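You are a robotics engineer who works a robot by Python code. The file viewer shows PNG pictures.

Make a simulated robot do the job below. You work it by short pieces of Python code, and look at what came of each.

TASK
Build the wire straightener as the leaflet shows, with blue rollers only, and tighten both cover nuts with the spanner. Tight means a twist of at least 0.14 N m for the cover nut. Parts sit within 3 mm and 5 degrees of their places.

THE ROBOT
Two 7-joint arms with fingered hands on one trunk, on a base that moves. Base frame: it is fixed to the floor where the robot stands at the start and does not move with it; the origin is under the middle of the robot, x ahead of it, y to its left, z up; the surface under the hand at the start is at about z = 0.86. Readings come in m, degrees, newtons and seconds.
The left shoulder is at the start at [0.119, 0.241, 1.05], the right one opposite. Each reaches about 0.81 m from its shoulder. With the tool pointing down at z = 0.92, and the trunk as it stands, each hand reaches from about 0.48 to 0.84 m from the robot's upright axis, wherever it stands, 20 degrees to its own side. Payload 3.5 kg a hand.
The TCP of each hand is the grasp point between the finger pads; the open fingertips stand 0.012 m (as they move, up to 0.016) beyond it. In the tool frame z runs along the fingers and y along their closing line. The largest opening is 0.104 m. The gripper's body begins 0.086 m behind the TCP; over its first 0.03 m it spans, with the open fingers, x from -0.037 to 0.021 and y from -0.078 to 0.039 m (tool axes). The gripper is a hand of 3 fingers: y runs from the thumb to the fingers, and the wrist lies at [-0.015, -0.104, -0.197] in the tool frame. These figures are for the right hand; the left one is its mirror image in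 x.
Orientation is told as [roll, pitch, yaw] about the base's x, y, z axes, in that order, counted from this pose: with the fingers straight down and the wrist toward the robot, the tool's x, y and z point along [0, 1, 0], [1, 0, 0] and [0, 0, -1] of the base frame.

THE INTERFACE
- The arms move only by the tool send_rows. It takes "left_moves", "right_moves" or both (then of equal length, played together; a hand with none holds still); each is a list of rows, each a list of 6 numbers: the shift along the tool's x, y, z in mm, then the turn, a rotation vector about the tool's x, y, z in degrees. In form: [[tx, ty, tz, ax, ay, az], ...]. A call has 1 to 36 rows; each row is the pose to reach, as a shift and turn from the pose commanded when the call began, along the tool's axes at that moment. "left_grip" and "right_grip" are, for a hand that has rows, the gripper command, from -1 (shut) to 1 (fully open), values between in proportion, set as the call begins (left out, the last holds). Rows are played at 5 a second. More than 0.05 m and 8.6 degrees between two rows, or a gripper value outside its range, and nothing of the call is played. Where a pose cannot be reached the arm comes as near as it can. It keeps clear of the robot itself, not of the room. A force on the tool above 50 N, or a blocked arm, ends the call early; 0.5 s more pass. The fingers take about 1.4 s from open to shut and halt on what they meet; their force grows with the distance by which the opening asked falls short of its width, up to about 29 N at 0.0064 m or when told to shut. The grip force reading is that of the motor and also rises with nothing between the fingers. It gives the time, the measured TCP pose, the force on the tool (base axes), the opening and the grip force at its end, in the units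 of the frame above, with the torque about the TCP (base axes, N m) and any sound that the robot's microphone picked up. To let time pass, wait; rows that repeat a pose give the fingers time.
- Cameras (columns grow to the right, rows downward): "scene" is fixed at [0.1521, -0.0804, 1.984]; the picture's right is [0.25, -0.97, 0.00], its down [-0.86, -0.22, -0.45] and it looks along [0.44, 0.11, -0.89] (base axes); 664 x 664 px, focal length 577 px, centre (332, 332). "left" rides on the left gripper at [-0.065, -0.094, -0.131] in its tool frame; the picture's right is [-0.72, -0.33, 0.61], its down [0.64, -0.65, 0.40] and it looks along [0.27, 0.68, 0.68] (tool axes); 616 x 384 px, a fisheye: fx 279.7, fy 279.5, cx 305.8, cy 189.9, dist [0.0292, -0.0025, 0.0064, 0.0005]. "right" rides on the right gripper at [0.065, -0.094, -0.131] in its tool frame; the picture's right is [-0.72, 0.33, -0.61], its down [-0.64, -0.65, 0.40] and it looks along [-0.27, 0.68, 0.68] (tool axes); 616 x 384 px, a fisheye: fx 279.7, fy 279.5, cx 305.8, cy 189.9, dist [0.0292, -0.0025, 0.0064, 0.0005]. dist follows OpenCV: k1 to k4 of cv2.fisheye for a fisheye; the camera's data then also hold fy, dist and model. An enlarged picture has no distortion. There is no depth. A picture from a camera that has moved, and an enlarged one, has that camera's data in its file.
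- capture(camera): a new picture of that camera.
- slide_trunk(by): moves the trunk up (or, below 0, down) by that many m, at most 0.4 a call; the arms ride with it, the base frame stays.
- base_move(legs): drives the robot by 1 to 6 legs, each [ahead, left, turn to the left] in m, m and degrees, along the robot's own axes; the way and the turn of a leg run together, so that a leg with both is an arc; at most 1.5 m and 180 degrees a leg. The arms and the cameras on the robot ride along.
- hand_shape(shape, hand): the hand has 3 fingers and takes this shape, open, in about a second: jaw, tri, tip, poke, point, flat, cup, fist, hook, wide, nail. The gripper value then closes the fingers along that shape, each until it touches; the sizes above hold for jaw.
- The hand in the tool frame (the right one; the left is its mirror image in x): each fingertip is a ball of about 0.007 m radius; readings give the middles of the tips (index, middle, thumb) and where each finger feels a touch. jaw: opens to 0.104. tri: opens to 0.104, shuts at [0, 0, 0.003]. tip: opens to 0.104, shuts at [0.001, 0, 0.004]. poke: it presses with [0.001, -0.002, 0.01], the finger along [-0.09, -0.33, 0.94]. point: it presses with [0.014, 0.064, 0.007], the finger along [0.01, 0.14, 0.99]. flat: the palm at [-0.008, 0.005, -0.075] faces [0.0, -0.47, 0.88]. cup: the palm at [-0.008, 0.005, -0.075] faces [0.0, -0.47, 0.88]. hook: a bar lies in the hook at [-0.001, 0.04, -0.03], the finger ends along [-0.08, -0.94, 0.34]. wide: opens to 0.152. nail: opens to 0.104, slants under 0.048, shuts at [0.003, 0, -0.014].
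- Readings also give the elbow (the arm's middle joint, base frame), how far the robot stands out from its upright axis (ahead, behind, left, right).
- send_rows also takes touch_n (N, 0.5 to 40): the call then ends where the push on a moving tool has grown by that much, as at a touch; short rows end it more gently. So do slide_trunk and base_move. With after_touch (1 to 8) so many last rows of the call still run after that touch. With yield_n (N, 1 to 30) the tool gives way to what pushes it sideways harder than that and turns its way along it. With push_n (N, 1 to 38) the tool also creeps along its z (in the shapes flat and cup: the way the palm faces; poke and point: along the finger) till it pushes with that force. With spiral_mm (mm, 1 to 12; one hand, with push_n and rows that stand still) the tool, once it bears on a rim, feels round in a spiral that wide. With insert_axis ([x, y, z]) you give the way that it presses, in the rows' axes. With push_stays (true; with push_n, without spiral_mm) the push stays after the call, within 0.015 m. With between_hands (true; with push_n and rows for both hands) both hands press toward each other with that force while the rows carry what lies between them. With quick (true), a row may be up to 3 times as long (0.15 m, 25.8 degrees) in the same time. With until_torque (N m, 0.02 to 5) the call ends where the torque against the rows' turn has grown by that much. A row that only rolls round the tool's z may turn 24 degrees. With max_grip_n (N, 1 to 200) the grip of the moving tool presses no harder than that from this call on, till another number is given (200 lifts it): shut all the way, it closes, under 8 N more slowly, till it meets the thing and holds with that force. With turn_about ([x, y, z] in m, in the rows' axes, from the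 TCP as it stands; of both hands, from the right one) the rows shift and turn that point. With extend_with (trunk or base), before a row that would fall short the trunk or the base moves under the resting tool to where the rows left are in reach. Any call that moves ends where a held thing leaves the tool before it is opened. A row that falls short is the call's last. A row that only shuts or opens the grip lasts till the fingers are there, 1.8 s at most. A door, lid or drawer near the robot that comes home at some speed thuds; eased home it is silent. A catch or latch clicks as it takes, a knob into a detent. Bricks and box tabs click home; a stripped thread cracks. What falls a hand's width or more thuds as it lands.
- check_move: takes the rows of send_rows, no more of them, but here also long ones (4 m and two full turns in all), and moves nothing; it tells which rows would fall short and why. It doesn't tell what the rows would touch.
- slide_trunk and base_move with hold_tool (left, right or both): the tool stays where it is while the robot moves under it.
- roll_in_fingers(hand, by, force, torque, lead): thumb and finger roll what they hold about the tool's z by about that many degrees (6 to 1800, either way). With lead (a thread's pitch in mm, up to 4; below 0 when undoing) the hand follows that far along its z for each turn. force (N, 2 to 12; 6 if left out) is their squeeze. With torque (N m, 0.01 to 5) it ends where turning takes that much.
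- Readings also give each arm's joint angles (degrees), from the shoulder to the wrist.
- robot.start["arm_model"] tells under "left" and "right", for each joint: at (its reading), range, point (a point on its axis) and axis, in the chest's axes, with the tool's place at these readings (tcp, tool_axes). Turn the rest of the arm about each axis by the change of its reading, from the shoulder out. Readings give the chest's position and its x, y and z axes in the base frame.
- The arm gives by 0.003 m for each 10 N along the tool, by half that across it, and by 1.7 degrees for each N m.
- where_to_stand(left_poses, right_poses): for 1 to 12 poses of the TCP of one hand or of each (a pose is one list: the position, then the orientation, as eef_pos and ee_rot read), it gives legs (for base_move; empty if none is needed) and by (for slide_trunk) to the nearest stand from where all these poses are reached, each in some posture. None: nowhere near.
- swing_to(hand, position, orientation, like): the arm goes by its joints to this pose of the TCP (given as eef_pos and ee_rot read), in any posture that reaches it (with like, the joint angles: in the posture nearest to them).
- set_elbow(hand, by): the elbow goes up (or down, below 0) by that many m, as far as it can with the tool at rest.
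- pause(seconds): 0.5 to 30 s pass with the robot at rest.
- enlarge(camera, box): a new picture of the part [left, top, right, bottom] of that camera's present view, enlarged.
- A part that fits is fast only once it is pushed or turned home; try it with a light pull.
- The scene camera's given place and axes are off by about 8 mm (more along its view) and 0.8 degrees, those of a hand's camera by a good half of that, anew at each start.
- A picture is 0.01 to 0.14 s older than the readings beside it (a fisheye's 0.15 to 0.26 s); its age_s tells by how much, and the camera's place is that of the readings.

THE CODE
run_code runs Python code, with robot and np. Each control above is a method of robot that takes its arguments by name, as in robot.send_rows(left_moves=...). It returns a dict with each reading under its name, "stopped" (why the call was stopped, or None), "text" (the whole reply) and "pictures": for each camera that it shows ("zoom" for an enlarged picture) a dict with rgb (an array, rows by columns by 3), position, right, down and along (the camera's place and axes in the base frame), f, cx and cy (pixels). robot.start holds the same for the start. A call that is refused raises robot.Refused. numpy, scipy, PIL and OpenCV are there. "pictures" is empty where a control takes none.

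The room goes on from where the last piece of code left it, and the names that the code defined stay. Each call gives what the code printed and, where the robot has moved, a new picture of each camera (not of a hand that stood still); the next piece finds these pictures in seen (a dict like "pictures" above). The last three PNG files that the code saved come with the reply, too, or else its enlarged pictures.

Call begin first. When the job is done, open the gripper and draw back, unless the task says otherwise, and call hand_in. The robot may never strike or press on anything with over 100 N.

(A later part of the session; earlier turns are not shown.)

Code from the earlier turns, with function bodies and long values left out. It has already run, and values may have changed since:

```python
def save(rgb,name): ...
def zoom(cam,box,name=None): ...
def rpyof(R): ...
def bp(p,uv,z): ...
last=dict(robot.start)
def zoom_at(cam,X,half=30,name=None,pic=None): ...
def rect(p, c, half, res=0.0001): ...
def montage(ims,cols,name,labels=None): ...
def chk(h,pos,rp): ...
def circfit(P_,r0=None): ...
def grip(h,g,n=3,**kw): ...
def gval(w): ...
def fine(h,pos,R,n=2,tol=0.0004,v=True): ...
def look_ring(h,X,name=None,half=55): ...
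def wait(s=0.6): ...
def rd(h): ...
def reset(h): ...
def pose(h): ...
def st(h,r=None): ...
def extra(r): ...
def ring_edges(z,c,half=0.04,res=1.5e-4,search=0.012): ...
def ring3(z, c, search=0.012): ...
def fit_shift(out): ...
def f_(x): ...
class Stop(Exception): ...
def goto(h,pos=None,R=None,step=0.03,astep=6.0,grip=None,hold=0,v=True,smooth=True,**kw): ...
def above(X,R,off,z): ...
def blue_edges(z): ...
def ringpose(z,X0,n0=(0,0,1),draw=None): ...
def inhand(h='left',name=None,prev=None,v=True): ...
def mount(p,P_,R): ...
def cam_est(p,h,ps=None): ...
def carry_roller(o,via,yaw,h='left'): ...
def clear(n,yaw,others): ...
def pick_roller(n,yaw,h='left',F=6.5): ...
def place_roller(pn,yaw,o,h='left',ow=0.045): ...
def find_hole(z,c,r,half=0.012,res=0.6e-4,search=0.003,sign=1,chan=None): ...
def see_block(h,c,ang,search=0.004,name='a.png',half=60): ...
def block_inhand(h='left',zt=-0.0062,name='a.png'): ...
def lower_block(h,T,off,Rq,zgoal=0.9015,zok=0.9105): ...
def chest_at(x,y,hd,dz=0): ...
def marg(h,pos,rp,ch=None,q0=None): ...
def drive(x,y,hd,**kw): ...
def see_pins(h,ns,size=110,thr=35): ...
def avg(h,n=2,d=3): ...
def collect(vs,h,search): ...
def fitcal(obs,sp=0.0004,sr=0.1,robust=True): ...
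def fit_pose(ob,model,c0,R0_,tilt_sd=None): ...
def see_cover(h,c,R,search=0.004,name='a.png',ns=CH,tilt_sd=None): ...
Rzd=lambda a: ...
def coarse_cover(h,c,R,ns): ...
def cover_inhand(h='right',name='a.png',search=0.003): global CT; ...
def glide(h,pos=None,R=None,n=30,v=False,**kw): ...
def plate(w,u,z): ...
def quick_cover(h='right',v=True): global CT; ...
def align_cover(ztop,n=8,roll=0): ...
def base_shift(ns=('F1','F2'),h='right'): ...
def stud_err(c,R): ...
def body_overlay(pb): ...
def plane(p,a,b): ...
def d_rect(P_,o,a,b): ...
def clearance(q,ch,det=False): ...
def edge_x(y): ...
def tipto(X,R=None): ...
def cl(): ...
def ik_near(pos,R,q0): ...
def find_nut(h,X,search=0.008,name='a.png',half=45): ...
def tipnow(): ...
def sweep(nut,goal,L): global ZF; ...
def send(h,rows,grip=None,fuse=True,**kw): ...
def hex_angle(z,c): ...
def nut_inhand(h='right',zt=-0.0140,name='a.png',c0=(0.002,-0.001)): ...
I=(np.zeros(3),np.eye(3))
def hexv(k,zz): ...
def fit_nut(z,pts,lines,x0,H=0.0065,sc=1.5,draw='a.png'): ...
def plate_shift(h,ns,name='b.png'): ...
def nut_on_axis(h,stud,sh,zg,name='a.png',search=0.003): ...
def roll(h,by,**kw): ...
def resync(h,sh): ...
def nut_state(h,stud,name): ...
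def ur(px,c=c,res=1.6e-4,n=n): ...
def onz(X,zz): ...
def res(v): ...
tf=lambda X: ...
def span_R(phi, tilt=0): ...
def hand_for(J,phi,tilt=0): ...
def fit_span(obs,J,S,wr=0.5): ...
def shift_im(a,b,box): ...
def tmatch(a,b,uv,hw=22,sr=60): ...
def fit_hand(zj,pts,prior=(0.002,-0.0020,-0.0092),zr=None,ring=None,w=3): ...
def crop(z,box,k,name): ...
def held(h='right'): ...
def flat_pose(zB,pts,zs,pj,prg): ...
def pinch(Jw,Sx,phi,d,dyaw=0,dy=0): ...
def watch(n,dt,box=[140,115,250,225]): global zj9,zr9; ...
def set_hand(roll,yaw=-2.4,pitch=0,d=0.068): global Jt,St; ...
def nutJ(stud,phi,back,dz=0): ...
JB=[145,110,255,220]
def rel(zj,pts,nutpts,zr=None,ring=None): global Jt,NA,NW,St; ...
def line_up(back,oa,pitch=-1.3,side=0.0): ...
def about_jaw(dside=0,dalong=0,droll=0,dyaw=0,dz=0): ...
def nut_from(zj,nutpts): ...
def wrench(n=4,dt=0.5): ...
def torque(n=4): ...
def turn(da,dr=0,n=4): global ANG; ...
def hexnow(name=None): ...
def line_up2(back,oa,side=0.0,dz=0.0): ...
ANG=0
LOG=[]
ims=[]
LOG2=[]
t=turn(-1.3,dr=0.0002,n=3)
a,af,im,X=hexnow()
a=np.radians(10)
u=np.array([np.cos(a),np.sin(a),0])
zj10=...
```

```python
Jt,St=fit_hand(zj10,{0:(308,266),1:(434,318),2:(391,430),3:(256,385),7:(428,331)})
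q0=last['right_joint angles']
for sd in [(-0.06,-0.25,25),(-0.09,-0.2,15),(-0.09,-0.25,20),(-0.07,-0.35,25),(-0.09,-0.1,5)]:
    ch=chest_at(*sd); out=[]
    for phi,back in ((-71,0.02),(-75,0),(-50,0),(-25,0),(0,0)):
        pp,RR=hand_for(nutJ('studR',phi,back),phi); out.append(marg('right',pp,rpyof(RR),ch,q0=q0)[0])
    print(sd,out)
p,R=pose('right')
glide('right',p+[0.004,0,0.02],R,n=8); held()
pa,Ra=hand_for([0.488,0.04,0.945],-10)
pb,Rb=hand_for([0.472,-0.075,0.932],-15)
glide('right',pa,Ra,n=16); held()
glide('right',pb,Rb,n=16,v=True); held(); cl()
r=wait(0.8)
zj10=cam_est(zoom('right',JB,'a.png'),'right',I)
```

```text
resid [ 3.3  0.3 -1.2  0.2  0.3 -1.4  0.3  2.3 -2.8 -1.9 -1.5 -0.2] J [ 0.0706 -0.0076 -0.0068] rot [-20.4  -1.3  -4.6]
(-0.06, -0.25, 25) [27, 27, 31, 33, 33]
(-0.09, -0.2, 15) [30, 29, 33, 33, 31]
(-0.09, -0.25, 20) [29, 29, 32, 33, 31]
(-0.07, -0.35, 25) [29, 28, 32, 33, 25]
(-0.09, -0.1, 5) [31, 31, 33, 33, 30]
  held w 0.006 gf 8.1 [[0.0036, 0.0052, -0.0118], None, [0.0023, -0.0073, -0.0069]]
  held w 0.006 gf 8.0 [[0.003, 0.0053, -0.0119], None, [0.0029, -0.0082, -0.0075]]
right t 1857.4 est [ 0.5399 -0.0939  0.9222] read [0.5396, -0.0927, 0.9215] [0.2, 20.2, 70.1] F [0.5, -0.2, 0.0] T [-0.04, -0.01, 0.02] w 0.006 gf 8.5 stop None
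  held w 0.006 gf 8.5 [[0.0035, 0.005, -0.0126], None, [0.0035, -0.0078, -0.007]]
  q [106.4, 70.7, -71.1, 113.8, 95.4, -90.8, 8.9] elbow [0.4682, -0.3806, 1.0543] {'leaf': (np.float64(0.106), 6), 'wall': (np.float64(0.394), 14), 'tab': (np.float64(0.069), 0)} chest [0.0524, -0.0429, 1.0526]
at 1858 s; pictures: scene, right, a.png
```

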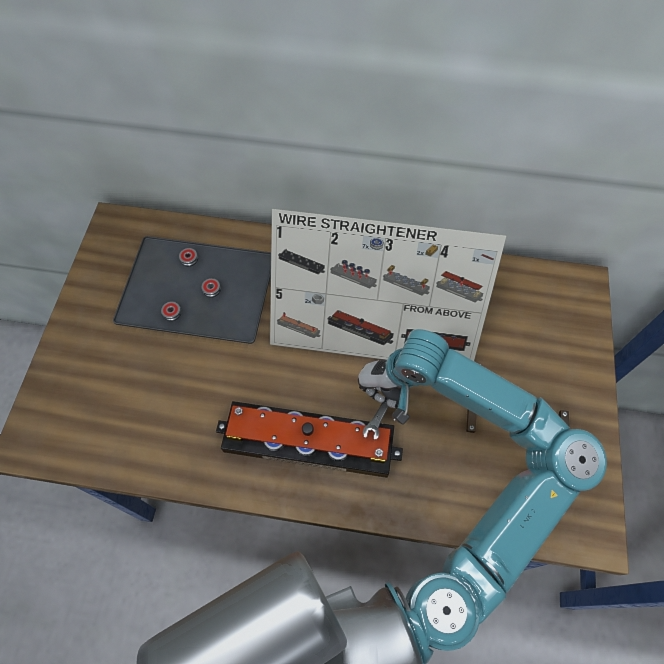

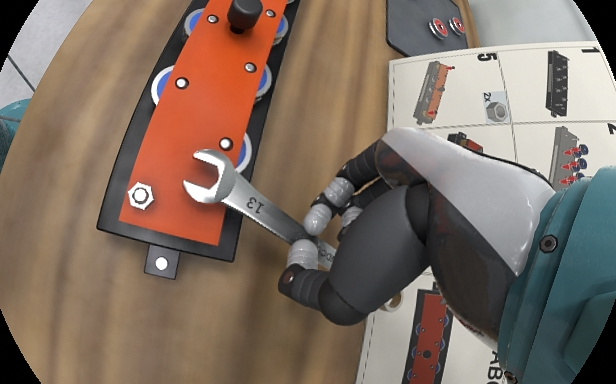

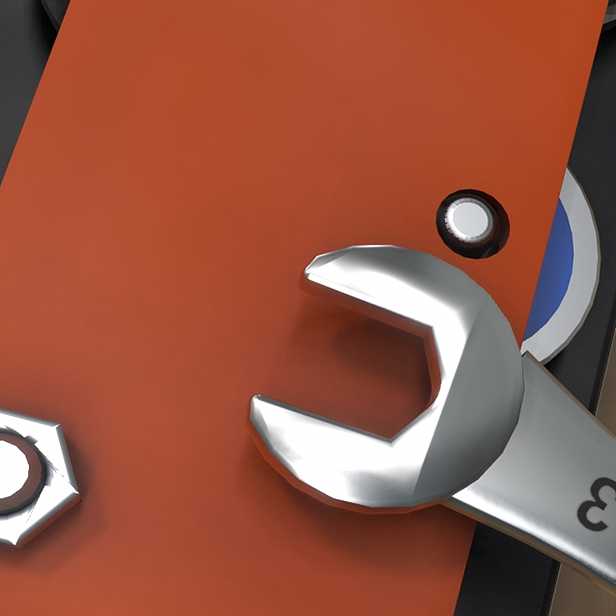

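```python
drive(-0.06,-0.27,25,hold_tool='right'); held(); cl()
r=wait(0.6); reset('right')
pa,Ra=hand_for([0.468,-0.105,0.940],-35)
pc,Rc=hand_for(nutJ('studR',-70.7,0.020,0.010),-70.7)
print(chk('right',pc,rpyof(Rc)))
glide('right',pa,Ra,n=12); held()
glide('right',pc+[0,0,0.006],Rc,n=16); held()
glide('right',pc,Rc,n=5,v=True); held(); cl()
r=wait(0.8); print(r['right_mean force'])
zj10=cam_est(zoom('right',JB,'a.png'),'right',I); zr10=cam_est(zoom('right',[355,265,435,345],'b.png'),'right',I)
zs=zoom_at('scene',[0.455,-0.12,0.92],40,'c.png')
```

```text
base [-0.0658, -0.2637, 24.5] None [0.1556, 0.3185, 1.078] [0.5402, -0.0961, 0.9214]
  held w 0.006 gf 8.5 [[0.0033, 0.0055, -0.012], None, [0.0033, -0.008, -0.0071]]
  q [110.0, 19.0, -77.3, 67.4, 87.3, -87.6, 3.2] elbow [0.4374, -0.3782, 1.0747] {'leaf': (np.float64(0.106), 6), 'wall': (np.float64(0.394), 14), 'tab': (np.float64(0.07), 0)} chest [0.0243, -0.2241, 1.0556]
[ 0.4764 -0.1812  0.922 ] [ 0.4907 20.4465 14.7518] every row is in reach
True
  held w 0.0061 gf 7.8 [[0.0027, 0.0051, -0.0112], None, [0.0014, -0.0081, -0.0064]]
  held w 0.0061 gf 8.2 [[0.003, 0.0044, -0.0121], None, [0.0018, -0.0088, -0.0074]]
right t 1872.1 est [ 0.4765 -0.1811  0.9221] read [0.4768, -0.1809, 0.9225] [0.7, 20.2, 14.6] F [-0.2, -0.1, 0.3] T [-0.04, 0.0, 0.0] w 0.0061 gf 8.0 stop None
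  held w 0.0061 gf 8.0 [[0.0031, 0.0052, -0.0121], None, [0.0015, -0.0078, -0.0073]]
  q [111.5, 37.6, -78.8, 105.6, 81.4, -98.5, 76.4] elbow [0.4403, -0.4748, 1.0756] {'leaf': (np.float64(0.157), 6), 'wall': (np.float64(0.454), 8), 'tab': (np.float64(0.071), 0)} chest [0.0247, -0.2245, 1.0553]
[-0.2, 0.04, -0.81]
at 1873 s; pictures: scene, right, left, a.png, b.png, c.png
```

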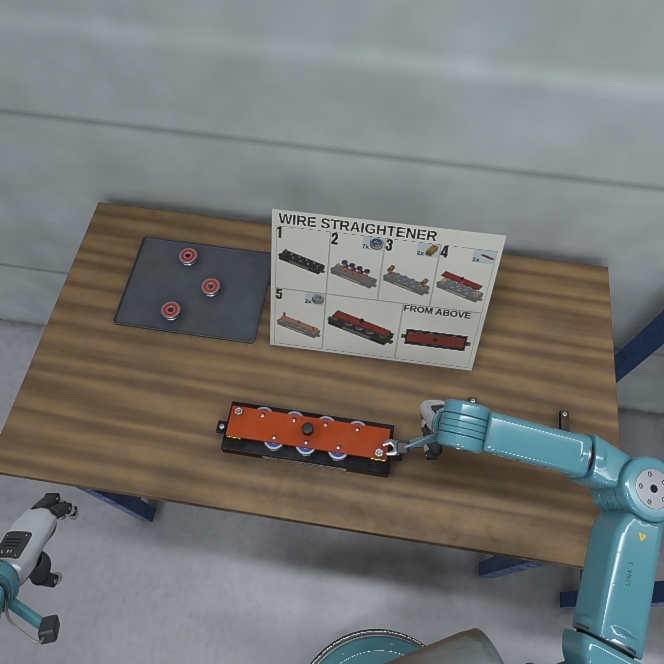

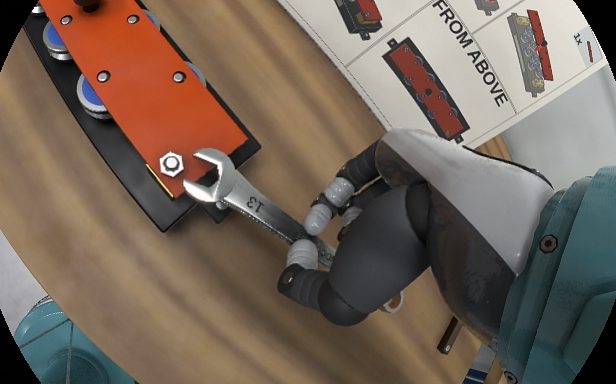

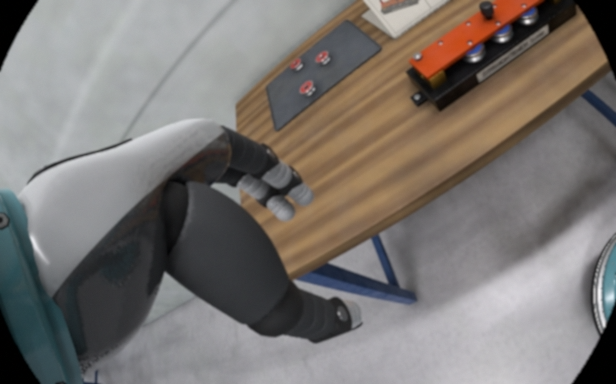

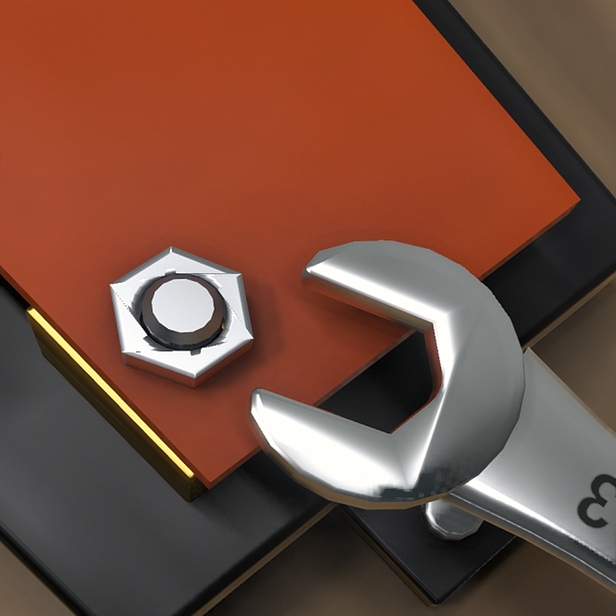

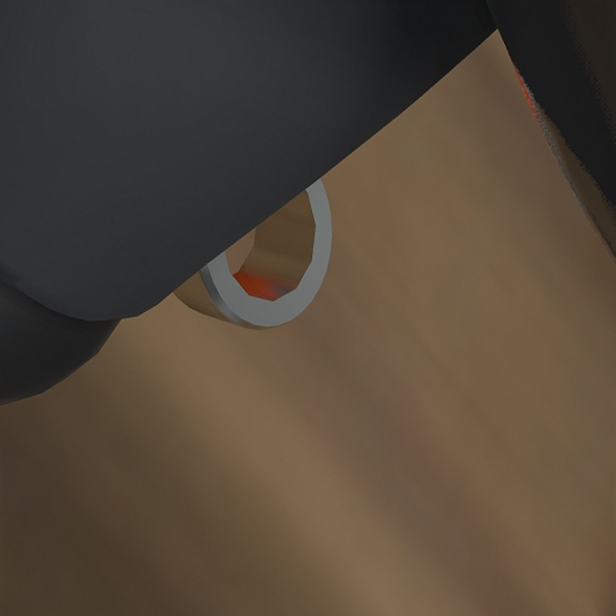

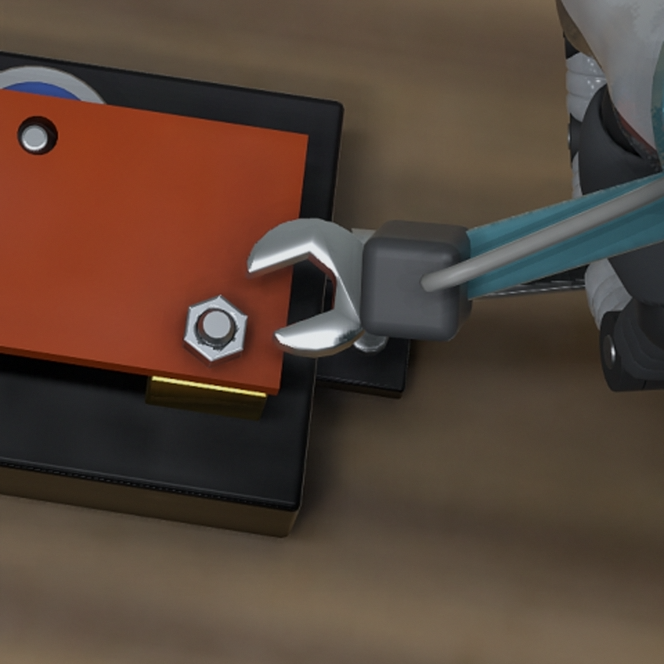

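```python
zw=rel(zj10,{0:(309,269),1:(433,322),2:(391,434),3:(257,390),7:(427,335)},[(171,247),(241,273),(253,339),(196,377),(124,352),(111,285)],zr10,np.array([268,234]))
p2,R2=line_up2(0.0168,NA-60,dz=-0.0004); print(p2,rpyof(R2))
glide('right',p2+[0,0,0.004],R2,n=8)
glide('right',p2,R2,n=6,v=True); held()
r=wait(0.8); print(r['right_mean force'])
zj10=cam_est(zoom('right',JB,'a.png'),'right',I); zr10=cam_est(zoom('right',[355,265,435,345],'b.png'),'right',I)
zs=zoom_at('scene',[0.452,-0.112,0.92],30,'c.png')
```

```text
resid [ 2.   1.5 -0.3 -0.1  1.  -1.7 -0.3  1.6 -2.3 -2.  -0.   0.2 -1.5  0.2] J [ 0.0703 -0.008  -0.0067] rot [-19.6  -1.3  -4.9]
nut [ 0.4424 -0.0977  0.9253] r 0.0074 corner dir 4.7 | jaw [ 0.4539 -0.1144  0.9318] [ 0.4562 -0.113   0.9214] rpy [ 0.2  0.7 19.5] open dir -55.5
  jaw from nut: along 20.2  side -0.0 | on plane: along 20.4 side 2.6
[ 0.475  -0.1783  0.9132] [-0.4192 19.5913 14.5628]
right t 1875.9 est [ 0.4749 -0.1783  0.9134] read [0.4747, -0.1781, 0.9142] [-0.4, 19.6, 14.8] F [0.4, -0.3, -1.2] T [-0.04, 0.02, -0.04] w 0.0061 gf 8.4 stop None
  held w 0.0061 gf 8.4 [[0.0034, 0.0052, -0.012], None, [0.0016, -0.008, -0.0065]]
[-0.21, 0.16, -0.41]
at 1877 s; pictures: scene, right, a.png, b.png, c.png
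```

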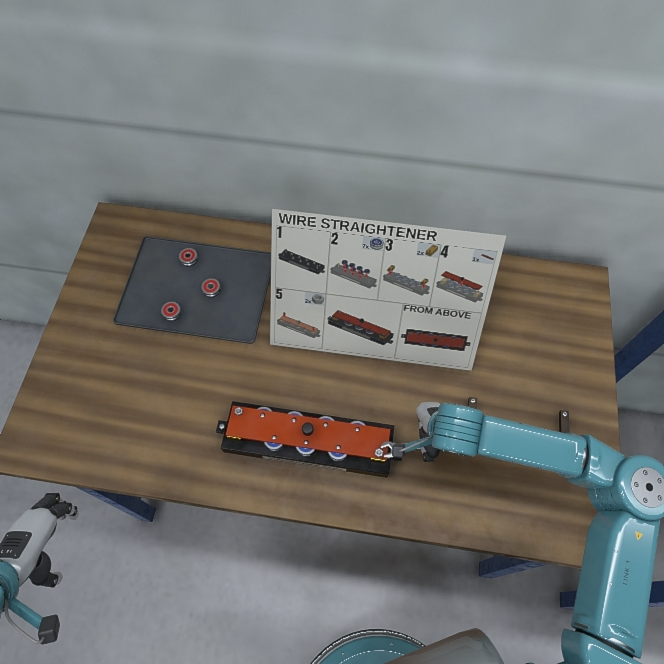

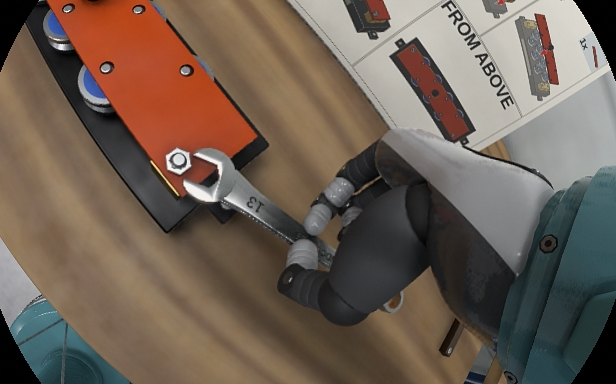

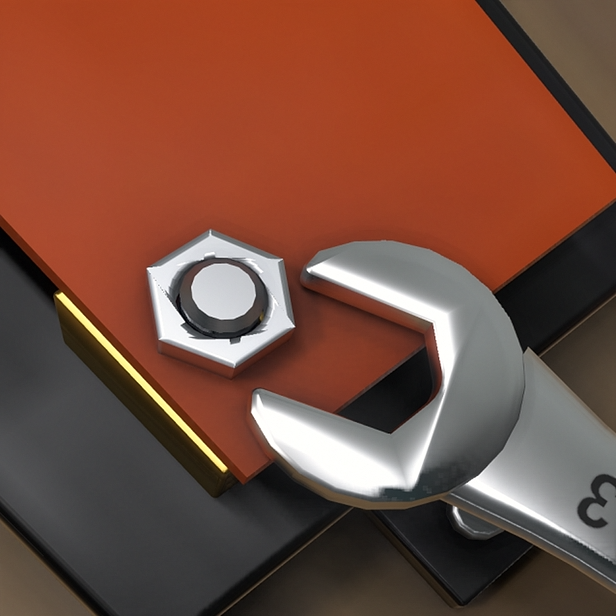

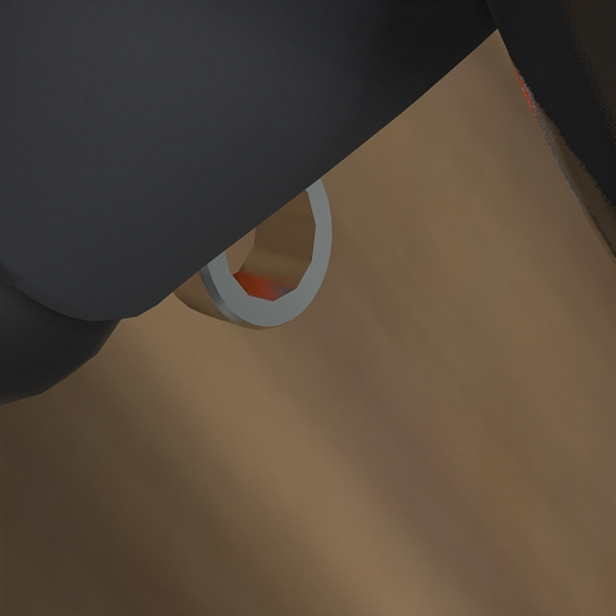

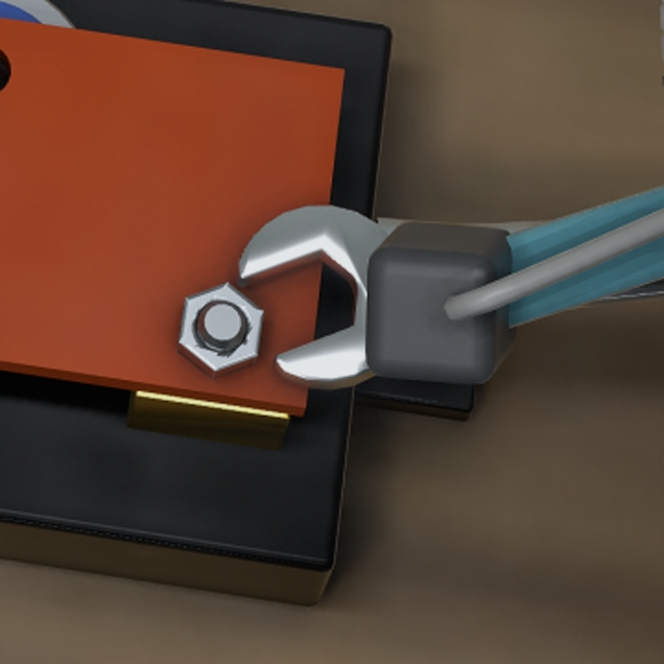

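```python
zw=rel(zj10,{0:(309,269),1:(433,322),2:(391,434),3:(257,390),7:(427,335)},[(210,230),(284,259),(296,326),(235,367),(160,338),(148,269)],zr10,np.array([268,234]))
save(rect(zw,np.r_[NW[:2]+[0.004,-0.006],0.9248],0.017,5e-5),'a.png')
save(rect(zs,np.r_[bp(zs,(255,320),0.9248)],0.017,5e-5),'b.png')
```

```text
resid [ 2.   1.5 -0.3 -0.1  1.  -1.7 -0.3  1.6 -2.3 -2.  -0.   0.2 -1.5  0.2] J [ 0.0703 -0.008  -0.0067] rot [-19.6  -1.3  -4.9]
nut [ 0.4428 -0.0977  0.9253] r 0.0074 corner dir 4.4 | jaw [ 0.4519 -0.1115  0.9219] [ 0.452  -0.1114  0.9215] rpy [-0.8  0.  19.7] open dir -55.3
  jaw from nut: along 16.6  side -0.4 | on plane: along 16.5 side -0.3
at 1877 s; pictures: a.png, b.png
```

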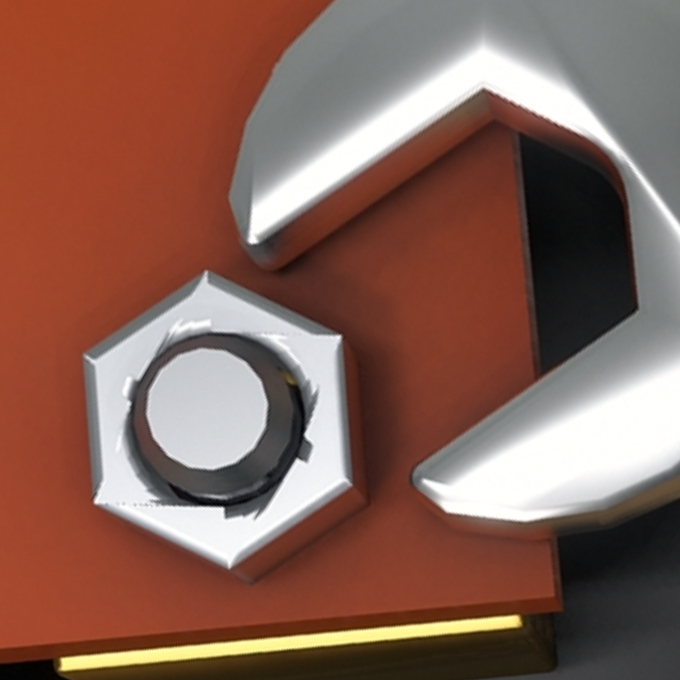

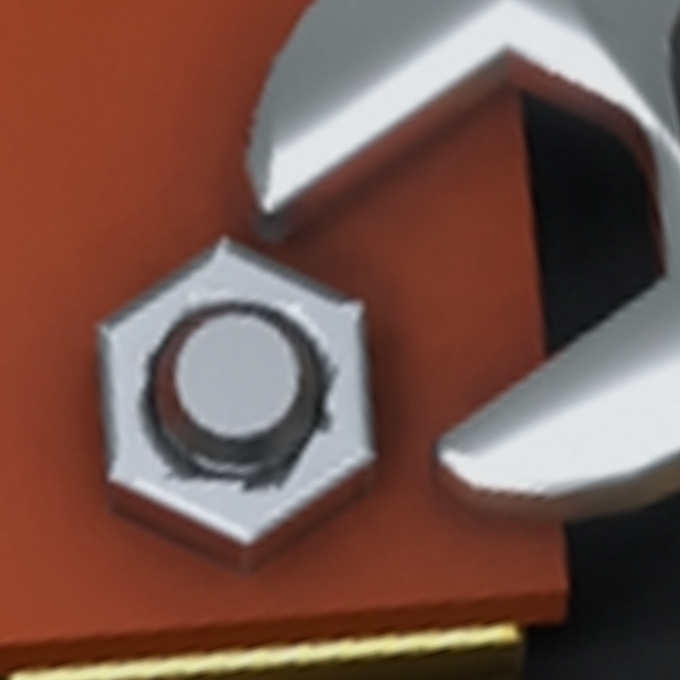

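```python
a=np.radians(-55.5); u=np.array([np.cos(a),np.sin(a),0]); w=np.array([-u[1],u[0],0])
pA,RA=about_jaw(0.0007,0,0,0.0,0)
goto('right',pA,RA,v=False,hold=1)
r=goto('right',pA-0.009*u,RA,step=0.001,touch_n=2.5); held(); s1=r['stopped']
r=wait(1); print(r['right_mean force']); zoom('right',JB,'a.png')
if not s1:
    r=goto('right',pA-0.0154*u,RA,step=0.001,touch_n=2.5); held()
    print(wrench(6))
zj10=cam_est(zoom('right',JB,'b.png'),'right',I)
```

```text
right t 1879.3 est [ 0.4703 -0.1703  0.9134] read [0.4695, -0.1697, 0.9138] [-0.4, 19.6, 14.8] F [0.5, 0.2, -0.7] T [-0.01, 0.0, -0.03] w 0.0061 gf 7.8 stop None
  held w 0.0061 gf 7.8 [[0.003, 0.0048, -0.0125], None, [0.0005, -0.0078, -0.0071]]
[0.35, 0.13, -0.77]
right t 1882.0 est [ 0.4668 -0.1652  0.9134] read [0.4672, -0.1644, 0.9139] [-0.5, 19.6, 14.7] F [1.5, -2.2, -0.5] T [0.01, 0.0, -0.01] w 0.0061 gf 8.1 stop None
  held w 0.0061 gf 8.1 [[0.0032, 0.0043, -0.0121], None, [0.0008, -0.0078, -0.0069]]
(array([ 0.8767, -1.245 , -0.7833]), array([ 0.0017,  0.0233, -0.025 ]))
at 1885 s; pictures: scene, right, a.png, b.png
```

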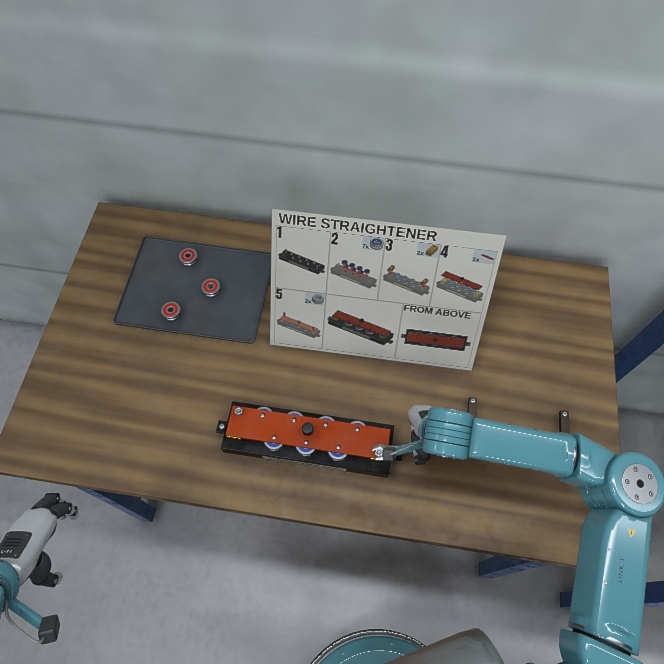

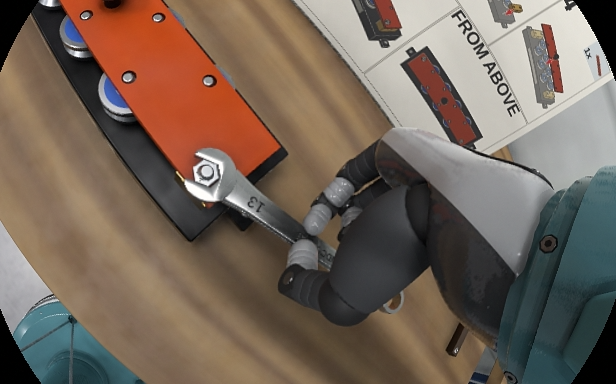

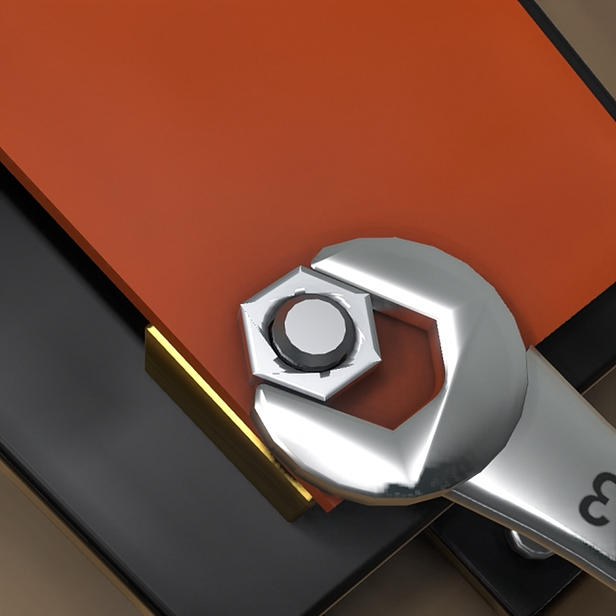

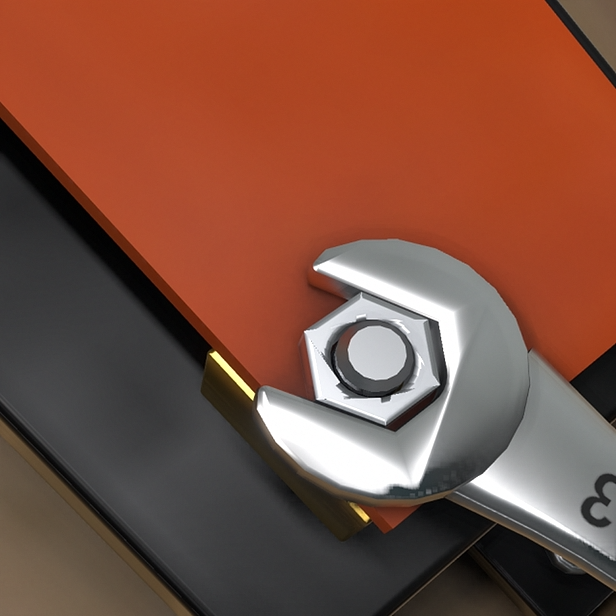

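```python
NC=np.r_[NW[:2],0.9253]; a,af,im,X=hexnow(); print(a,X); NC=np.r_[(X[:2]+NW[:2])/2,0.9253]
ANG=0; t=(0,0,2.0,0); ims=[]; LOG=[]
for da in (3,3,3,5,6,8,8,8,8,8,6):
    dr=0.0003 if t[2]>1.3 else (-0.0003 if t[2]<-0.5 else 0)
    t=turn(-da,dr=dr,n=3); LOG.append((ANG,t[0],t[1]))
    a,af,im,X=hexnow(); ims.append(im); print('   flat normal',a,X.round(4))
    if abs(t[0])>0.3 or abs(t[2])>4 or not last.get('right_touch'): break
montage(ims[-4:],4,'b.png'); zoom('right',JB,'a.png'); cl()
```

```text
34.0 [ 0.4434 -0.0978  0.9277]
ang -3.0 torque -0.069 (force part -0.059) radial -0.26 Fz -0.19 0.006 [[0.0037, 0.0051, -0.0119], None, [0.0005, -0.0076, -0.0071]] []
   flat normal 35.0 [ 0.4434 -0.0976  0.9277]
ang -6.0 torque -0.115 (force part -0.131) radial -0.50 Fz -0.12 0.006 [[0.0027, 0.0037, -0.0115], None, [0.0011, -0.008, -0.0071]] []
   flat normal 37.0 [ 0.4433 -0.0975  0.9277]
ang -9.0 torque -0.095 (force part -0.085) radial 0.12 Fz 0.11 0.006 [[0.0032, 0.0052, -0.0118], None, [0.0, -0.0082, -0.0076]] []
   flat normal 40.0 [ 0.4435 -0.0971  0.9277]
ang -14.0 torque -0.122 (force part -0.102) radial -0.63 Fz -0.03 0.006 [[0.0032, 0.0039, -0.011], None, [-0.0003, -0.0076, -0.0068]] []
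   flat normal 47.0 [ 0.4431 -0.0972  0.9277]
ang -20.0 torque -0.134 (force part -0.128) radial 1.72 Fz -0.16 0.0059 [[0.0036, 0.0046, -0.0125], None, [0.0017, -0.0083, -0.0072]] []
   flat normal 52.0 [ 0.4427 -0.0972  0.9277]
ang -28.0 torque -0.126 (force part -0.126) radial 0.94 Fz 0.13 0.0059 [[0.0025, 0.0038, -0.0111], None, [0.0016, -0.0081, -0.0069]] []
   flat normal 2.0 [ 0.4429 -0.0967  0.9277]
ang -36.0 torque -0.114 (force part -0.114) radial 0.39 Fz 0.12 0.0059 [[0.0035, 0.0038, -0.0109], None, [0.0022, -0.0079, -0.007]] []
   flat normal 11.0 [ 0.4424 -0.0972  0.9277]
ang -44.0 torque -0.071 (force part -0.091) radial 1.57 Fz 0.39 0.0059 [[0.0035, 0.0045, -0.011], None, [0.001, -0.0077, -0.0071]] []
   flat normal 18.0 [ 0.4426 -0.0975  0.9277]
ang -52.0 torque -0.052 (force part -0.028) radial -0.60 Fz 0.08 0.0055 [[0.0029, 0.0053, -0.011], None, [0.0011, -0.0079, -0.0075]] []
   flat normal 24.0 [ 0.4429 -0.0975  0.9277]
ang -60.0 torque -0.048 (force part -0.015) radial 0.43 Fz -0.08 0.0055 [[0.0031, 0.005, -0.0112], None, [-0.0001, -0.0076, -0.0065]] []
   flat normal 30.0 [ 0.4428 -0.0973  0.9277]
ang -66.0 torque -0.028 (force part -0.011) radial 0.83 Fz -0.06 0.0055 [[0.0031, 0.0061, -0.0121], None, [0.0014, -0.0078, -0.0072]] []
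   flat normal 41.0 [ 0.4424 -0.0974  0.9277]
  q [107.8, 22.3, -76.4, 76.6, 88.5, -86.9, -2.0] elbow [0.4402, -0.3976, 1.0643] {'leaf': (np.float64(0.131), 6), 'wall': (np.float64(0.418), 14), 'tab': (np.float64(0.062), 0)} chest [0.0238, -0.2253, 1.0576]
at 1923 s; pictures: scene, right, b.png, a.png
```

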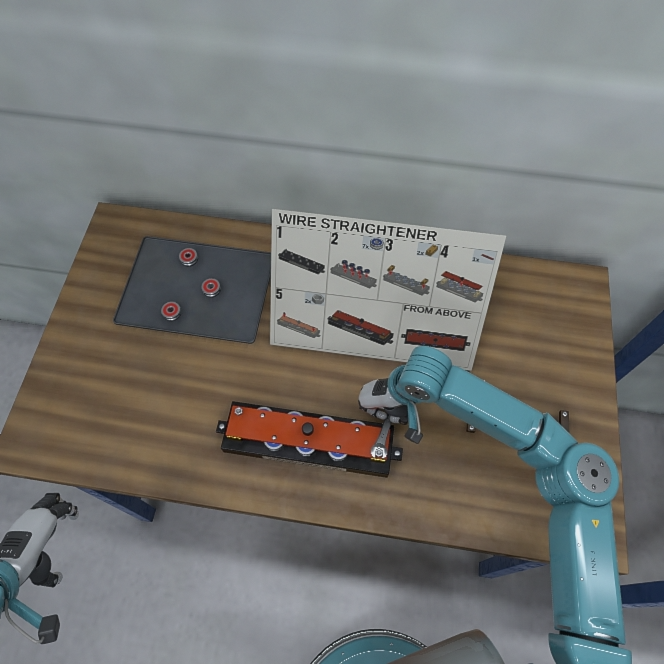

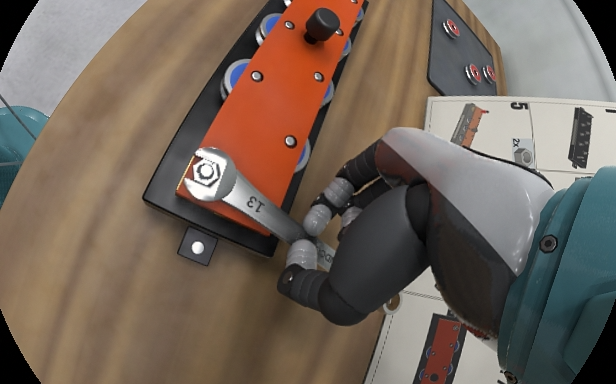

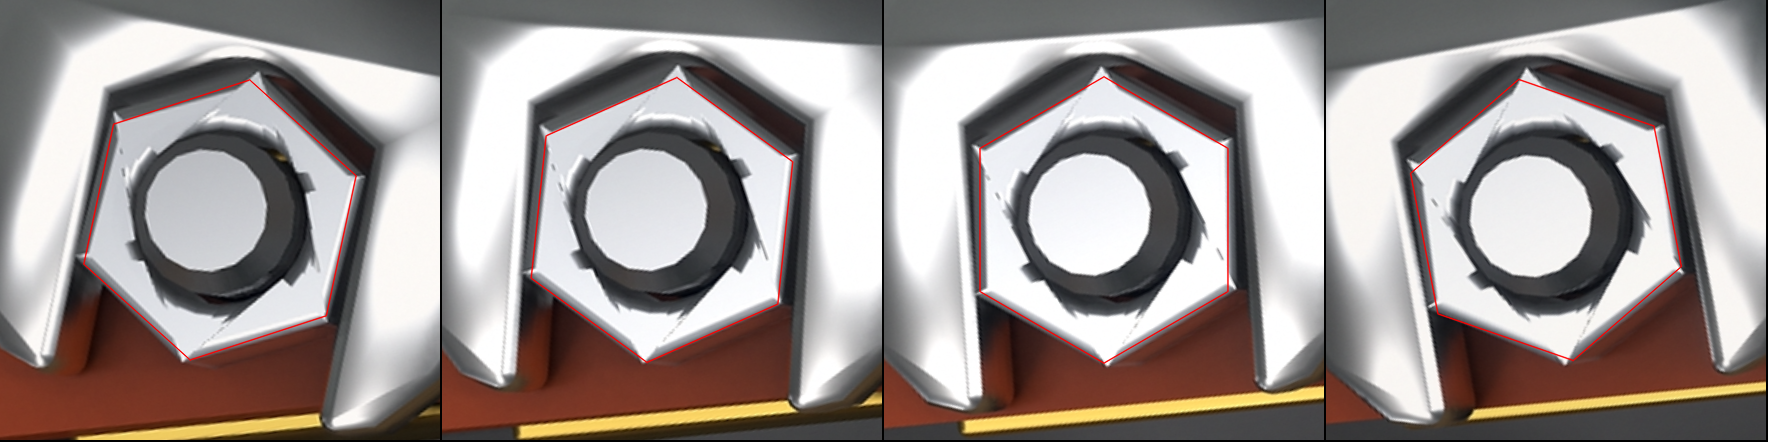

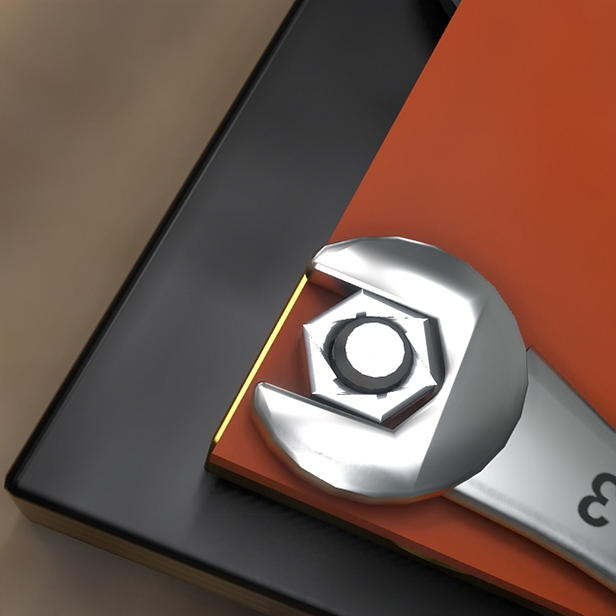

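```python
ims=[]; LOG2=[]
for da in (4,8,8,8,8,8,8,8,6,4,4,4,4):
    dr=0.0003 if t[2]>1.3 else (-0.0003 if t[2]<-0.5 else 0)
    t=turn(da,dr=dr,n=4); LOG2.append((ANG,t[0],t[1]))
    a,af,im,X=hexnow(); ims.append(im); print('   flat normal',a,X.round(4))
    if abs(t[0])>0.27 or abs(t[2])>4 or not last.get('right_touch'): break
print('final',np.round(torque(10),3))
montage(ims[-4:],4,'b.png'); zoom('right',JB,'a.png'); cl()
```

```text
ang -62.0 torque 0.005 (force part 0.010) radial 0.63 Fz 0.01 0.0056 [[0.0029, 0.0052, -0.0116], None, [0.0019, -0.0074, -0.0066]] []
   flat normal 40.0 [ 0.4422 -0.0974  0.9277]
ang -54.0 torque 0.050 (force part 0.047) radial 1.71 Fz 0.04 0.0059 [[0.0032, 0.0055, -0.0129], None, [0.0023, -0.0086, -0.0074]] []
   flat normal 30.0 [ 0.4425 -0.0978  0.9277]
ang -46.0 torque 0.041 (force part 0.031) radial 0.47 Fz 0.22 0.006 [[0.0027, 0.0049, -0.0123], None, [0.004, -0.0084, -0.008]] []
   flat normal 26.0 [ 0.4425 -0.0979  0.9277]
ang -38.0 torque 0.094 (force part 0.091) radial 0.10 Fz -0.06 0.006 [[0.0033, 0.0053, -0.0125], None, [0.0031, -0.0078, -0.0071]] []
   flat normal 18.0 [ 0.4425 -0.0978  0.9277]
ang -30.0 torque 0.089 (force part 0.086) radial -0.24 Fz -0.18 0.006 [[0.0029, 0.0049, -0.0121], None, [0.0036, -0.0085, -0.0071]] []
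   flat normal 12.0 [ 0.4421 -0.0983  0.9277]
ang -22.0 torque 0.157 (force part 0.140) radial -0.01 Fz 0.05 0.006 [[0.0026, 0.0051, -0.0122], None, [0.002, -0.008, -0.0074]] []
   flat normal 59.0 [ 0.4429 -0.0974  0.9277]
ang -14.0 torque 0.153 (force part 0.165) radial -0.68 Fz 0.22 0.006 [[0.0031, 0.0051, -0.0125], None, [0.0025, -0.0074, -0.0067]] []
   flat normal 55.0 [ 0.4428 -0.0977  0.9277]
ang -6.0 torque 0.243 (force part 0.240) radial -1.96 Fz -0.01 0.0064 [[0.0016, 0.0048, -0.0113], None, [0.0017, -0.0066, -0.0062]] []
   flat normal 44.0 [ 0.4428 -0.0974  0.9277]
ang 0.0 torque 0.214 (force part 0.202) radial -0.23 Fz 0.35 0.0063 [[0.0021, 0.005, -0.0111], None, [0.0039, -0.0077, -0.0065]] []
   flat normal 40.0 [ 0.442  -0.0974  0.9277]
ang 4.0 torque 0.216 (force part 0.194) radial -0.44 Fz -0.22 0.0063 [[0.0027, 0.0049, -0.0117], None, [0.0049, -0.0081, -0.0074]] []
   flat normal 37.0 [ 0.4418 -0.0972  0.9277]
ang 8.0 torque 0.266 (force part 0.214) radial -0.43 Fz 0.46 0.0064 [[0.0033, 0.0049, -0.012], None, [0.006, -0.0087, -0.0069]] []
   flat normal 29.0 [ 0.4424 -0.0968  0.9277]
ang 12.0 torque 0.221 (force part 0.183) radial -0.71 Fz 0.17 0.0064 [[0.0036, 0.005, -0.0119], None, [0.0056, -0.0077, -0.0081]] []
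   flat normal 26.0 [ 0.4422 -0.0968  0.9277]
ang 16.0 torque 0.271 (force part 0.233) radial 1.05 Fz 0.20 0.0069 [[0.003, 0.0053, -0.0118], None, [0.0069, -0.0085, -0.0076]] []
   flat normal 21.0 [ 0.4417 -0.0968  0.9277]
final [0.276 0.243 1.121 0.133]
  q [115.0, 33.6, -84.7, 109.2, 83.2, -101.1, 99.5] elbow [0.4403, -0.4584, 1.0948] {'leaf': (np.float64(0.179), 6), 'wall': (np.float64(0.482), 8), 'tab': (np.float64(0.059), 0)} chest [0.0251, -0.2245, 1.0541]
at 1979 s; pictures: scene, right, b.png, a.png
```

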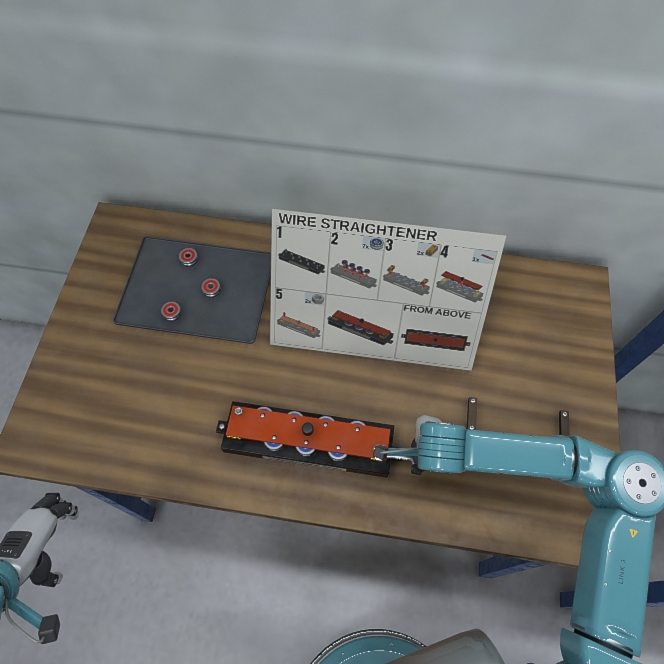

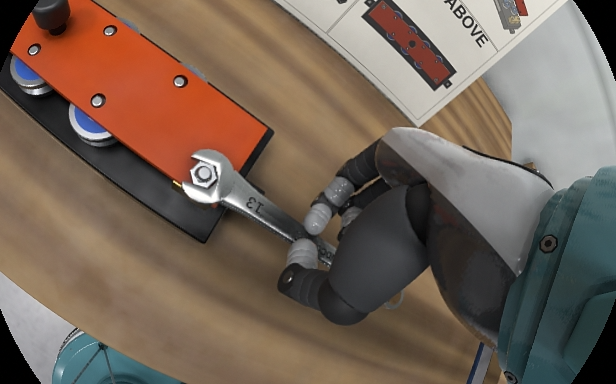

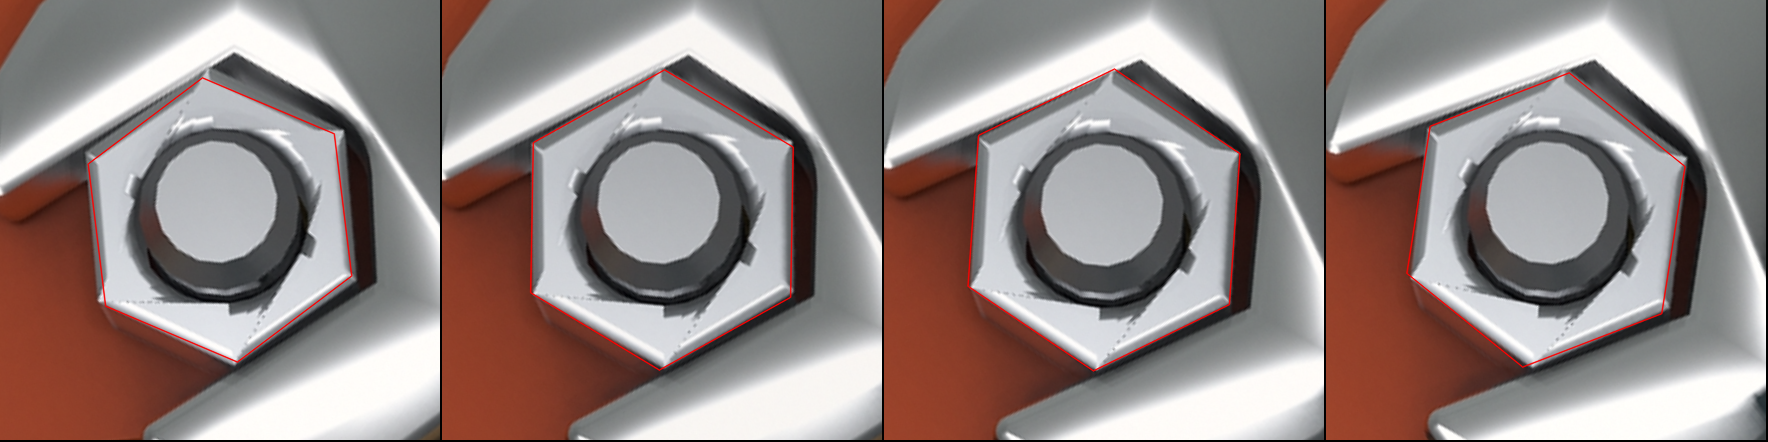

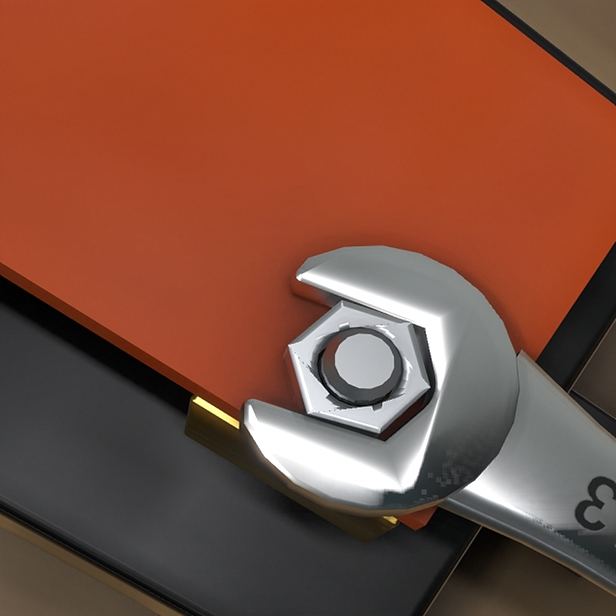

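```python
t=turn(-3.0,dr=0.0002,n=3)
t=turn(-1.2,dr=0.0002,n=3)
a,af,im,X=hexnow(); save(im,'a.png'); print(a)
a=np.radians(-67); u=np.array([np.cos(a),np.sin(a),0]); w=np.array([-u[1],u[0],0])
if abs(t[0])<0.06:
    p,R=pose('right')
    r=goto('right',p+0.008*u,R,step=0.001,touch_n=3.5); held()
    r=goto('right',p+0.018*u,R,step=0.002,touch_n=3.5); held()
    r=wait(0.8); print(r['right_mean force'])
    zj10=cam_est(zoom('right',JB,'b.png'),'right',I); zr10=cam_est(zoom('right',[355,265,435,345]),'right',I)
    z,c=nut_state('right','studR','c.png')
```

```text
ang 13.0 torque 0.063 (force part 0.020) radial 2.91 Fz -0.21 0.0067 [[0.0035, 0.0044, -0.012], None, [0.0052, -0.0078, -0.0075]] []
ang 11.8 torque 0.009 (force part -0.014) radial 1.33 Fz 0.01 0.0067 [[0.0032, 0.0054, -0.0123], None, [0.0041, -0.0077, -0.0069]] []
23.0
right t 1985.5 est [ 0.4554 -0.1755  0.9132] read [0.4553, -0.1756, 0.9141] [-0.4, 19.4, 2.6] F [0.1, 0.8, -0.5] T [-0.01, -0.01, 0.02] w 0.006 gf 7.7 stop None
  held w 0.006 gf 7.7 [[0.0026, 0.0041, -0.0113], None, [0.0048, -0.0081, -0.0066]]
right t 1986.8 est [ 0.4593 -0.1848  0.9129] read [0.4587, -0.1855, 0.9119] [-0.5, 19.7, 2.6] F [0.4, -0.1, 0.1] T [0.01, -0.04, -0.03] w 0.006 gf 7.6 stop None
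  held w 0.006 gf 7.6 [[0.0027, 0.0046, -0.0117], None, [0.002, -0.0073, -0.0077]]
[-0.06, 0.06, -0.91]
studR cam [-0.0314 -0.0237  0.1452]
at 1988 s; pictures: scene, right, a.png, b.png, c.png
```

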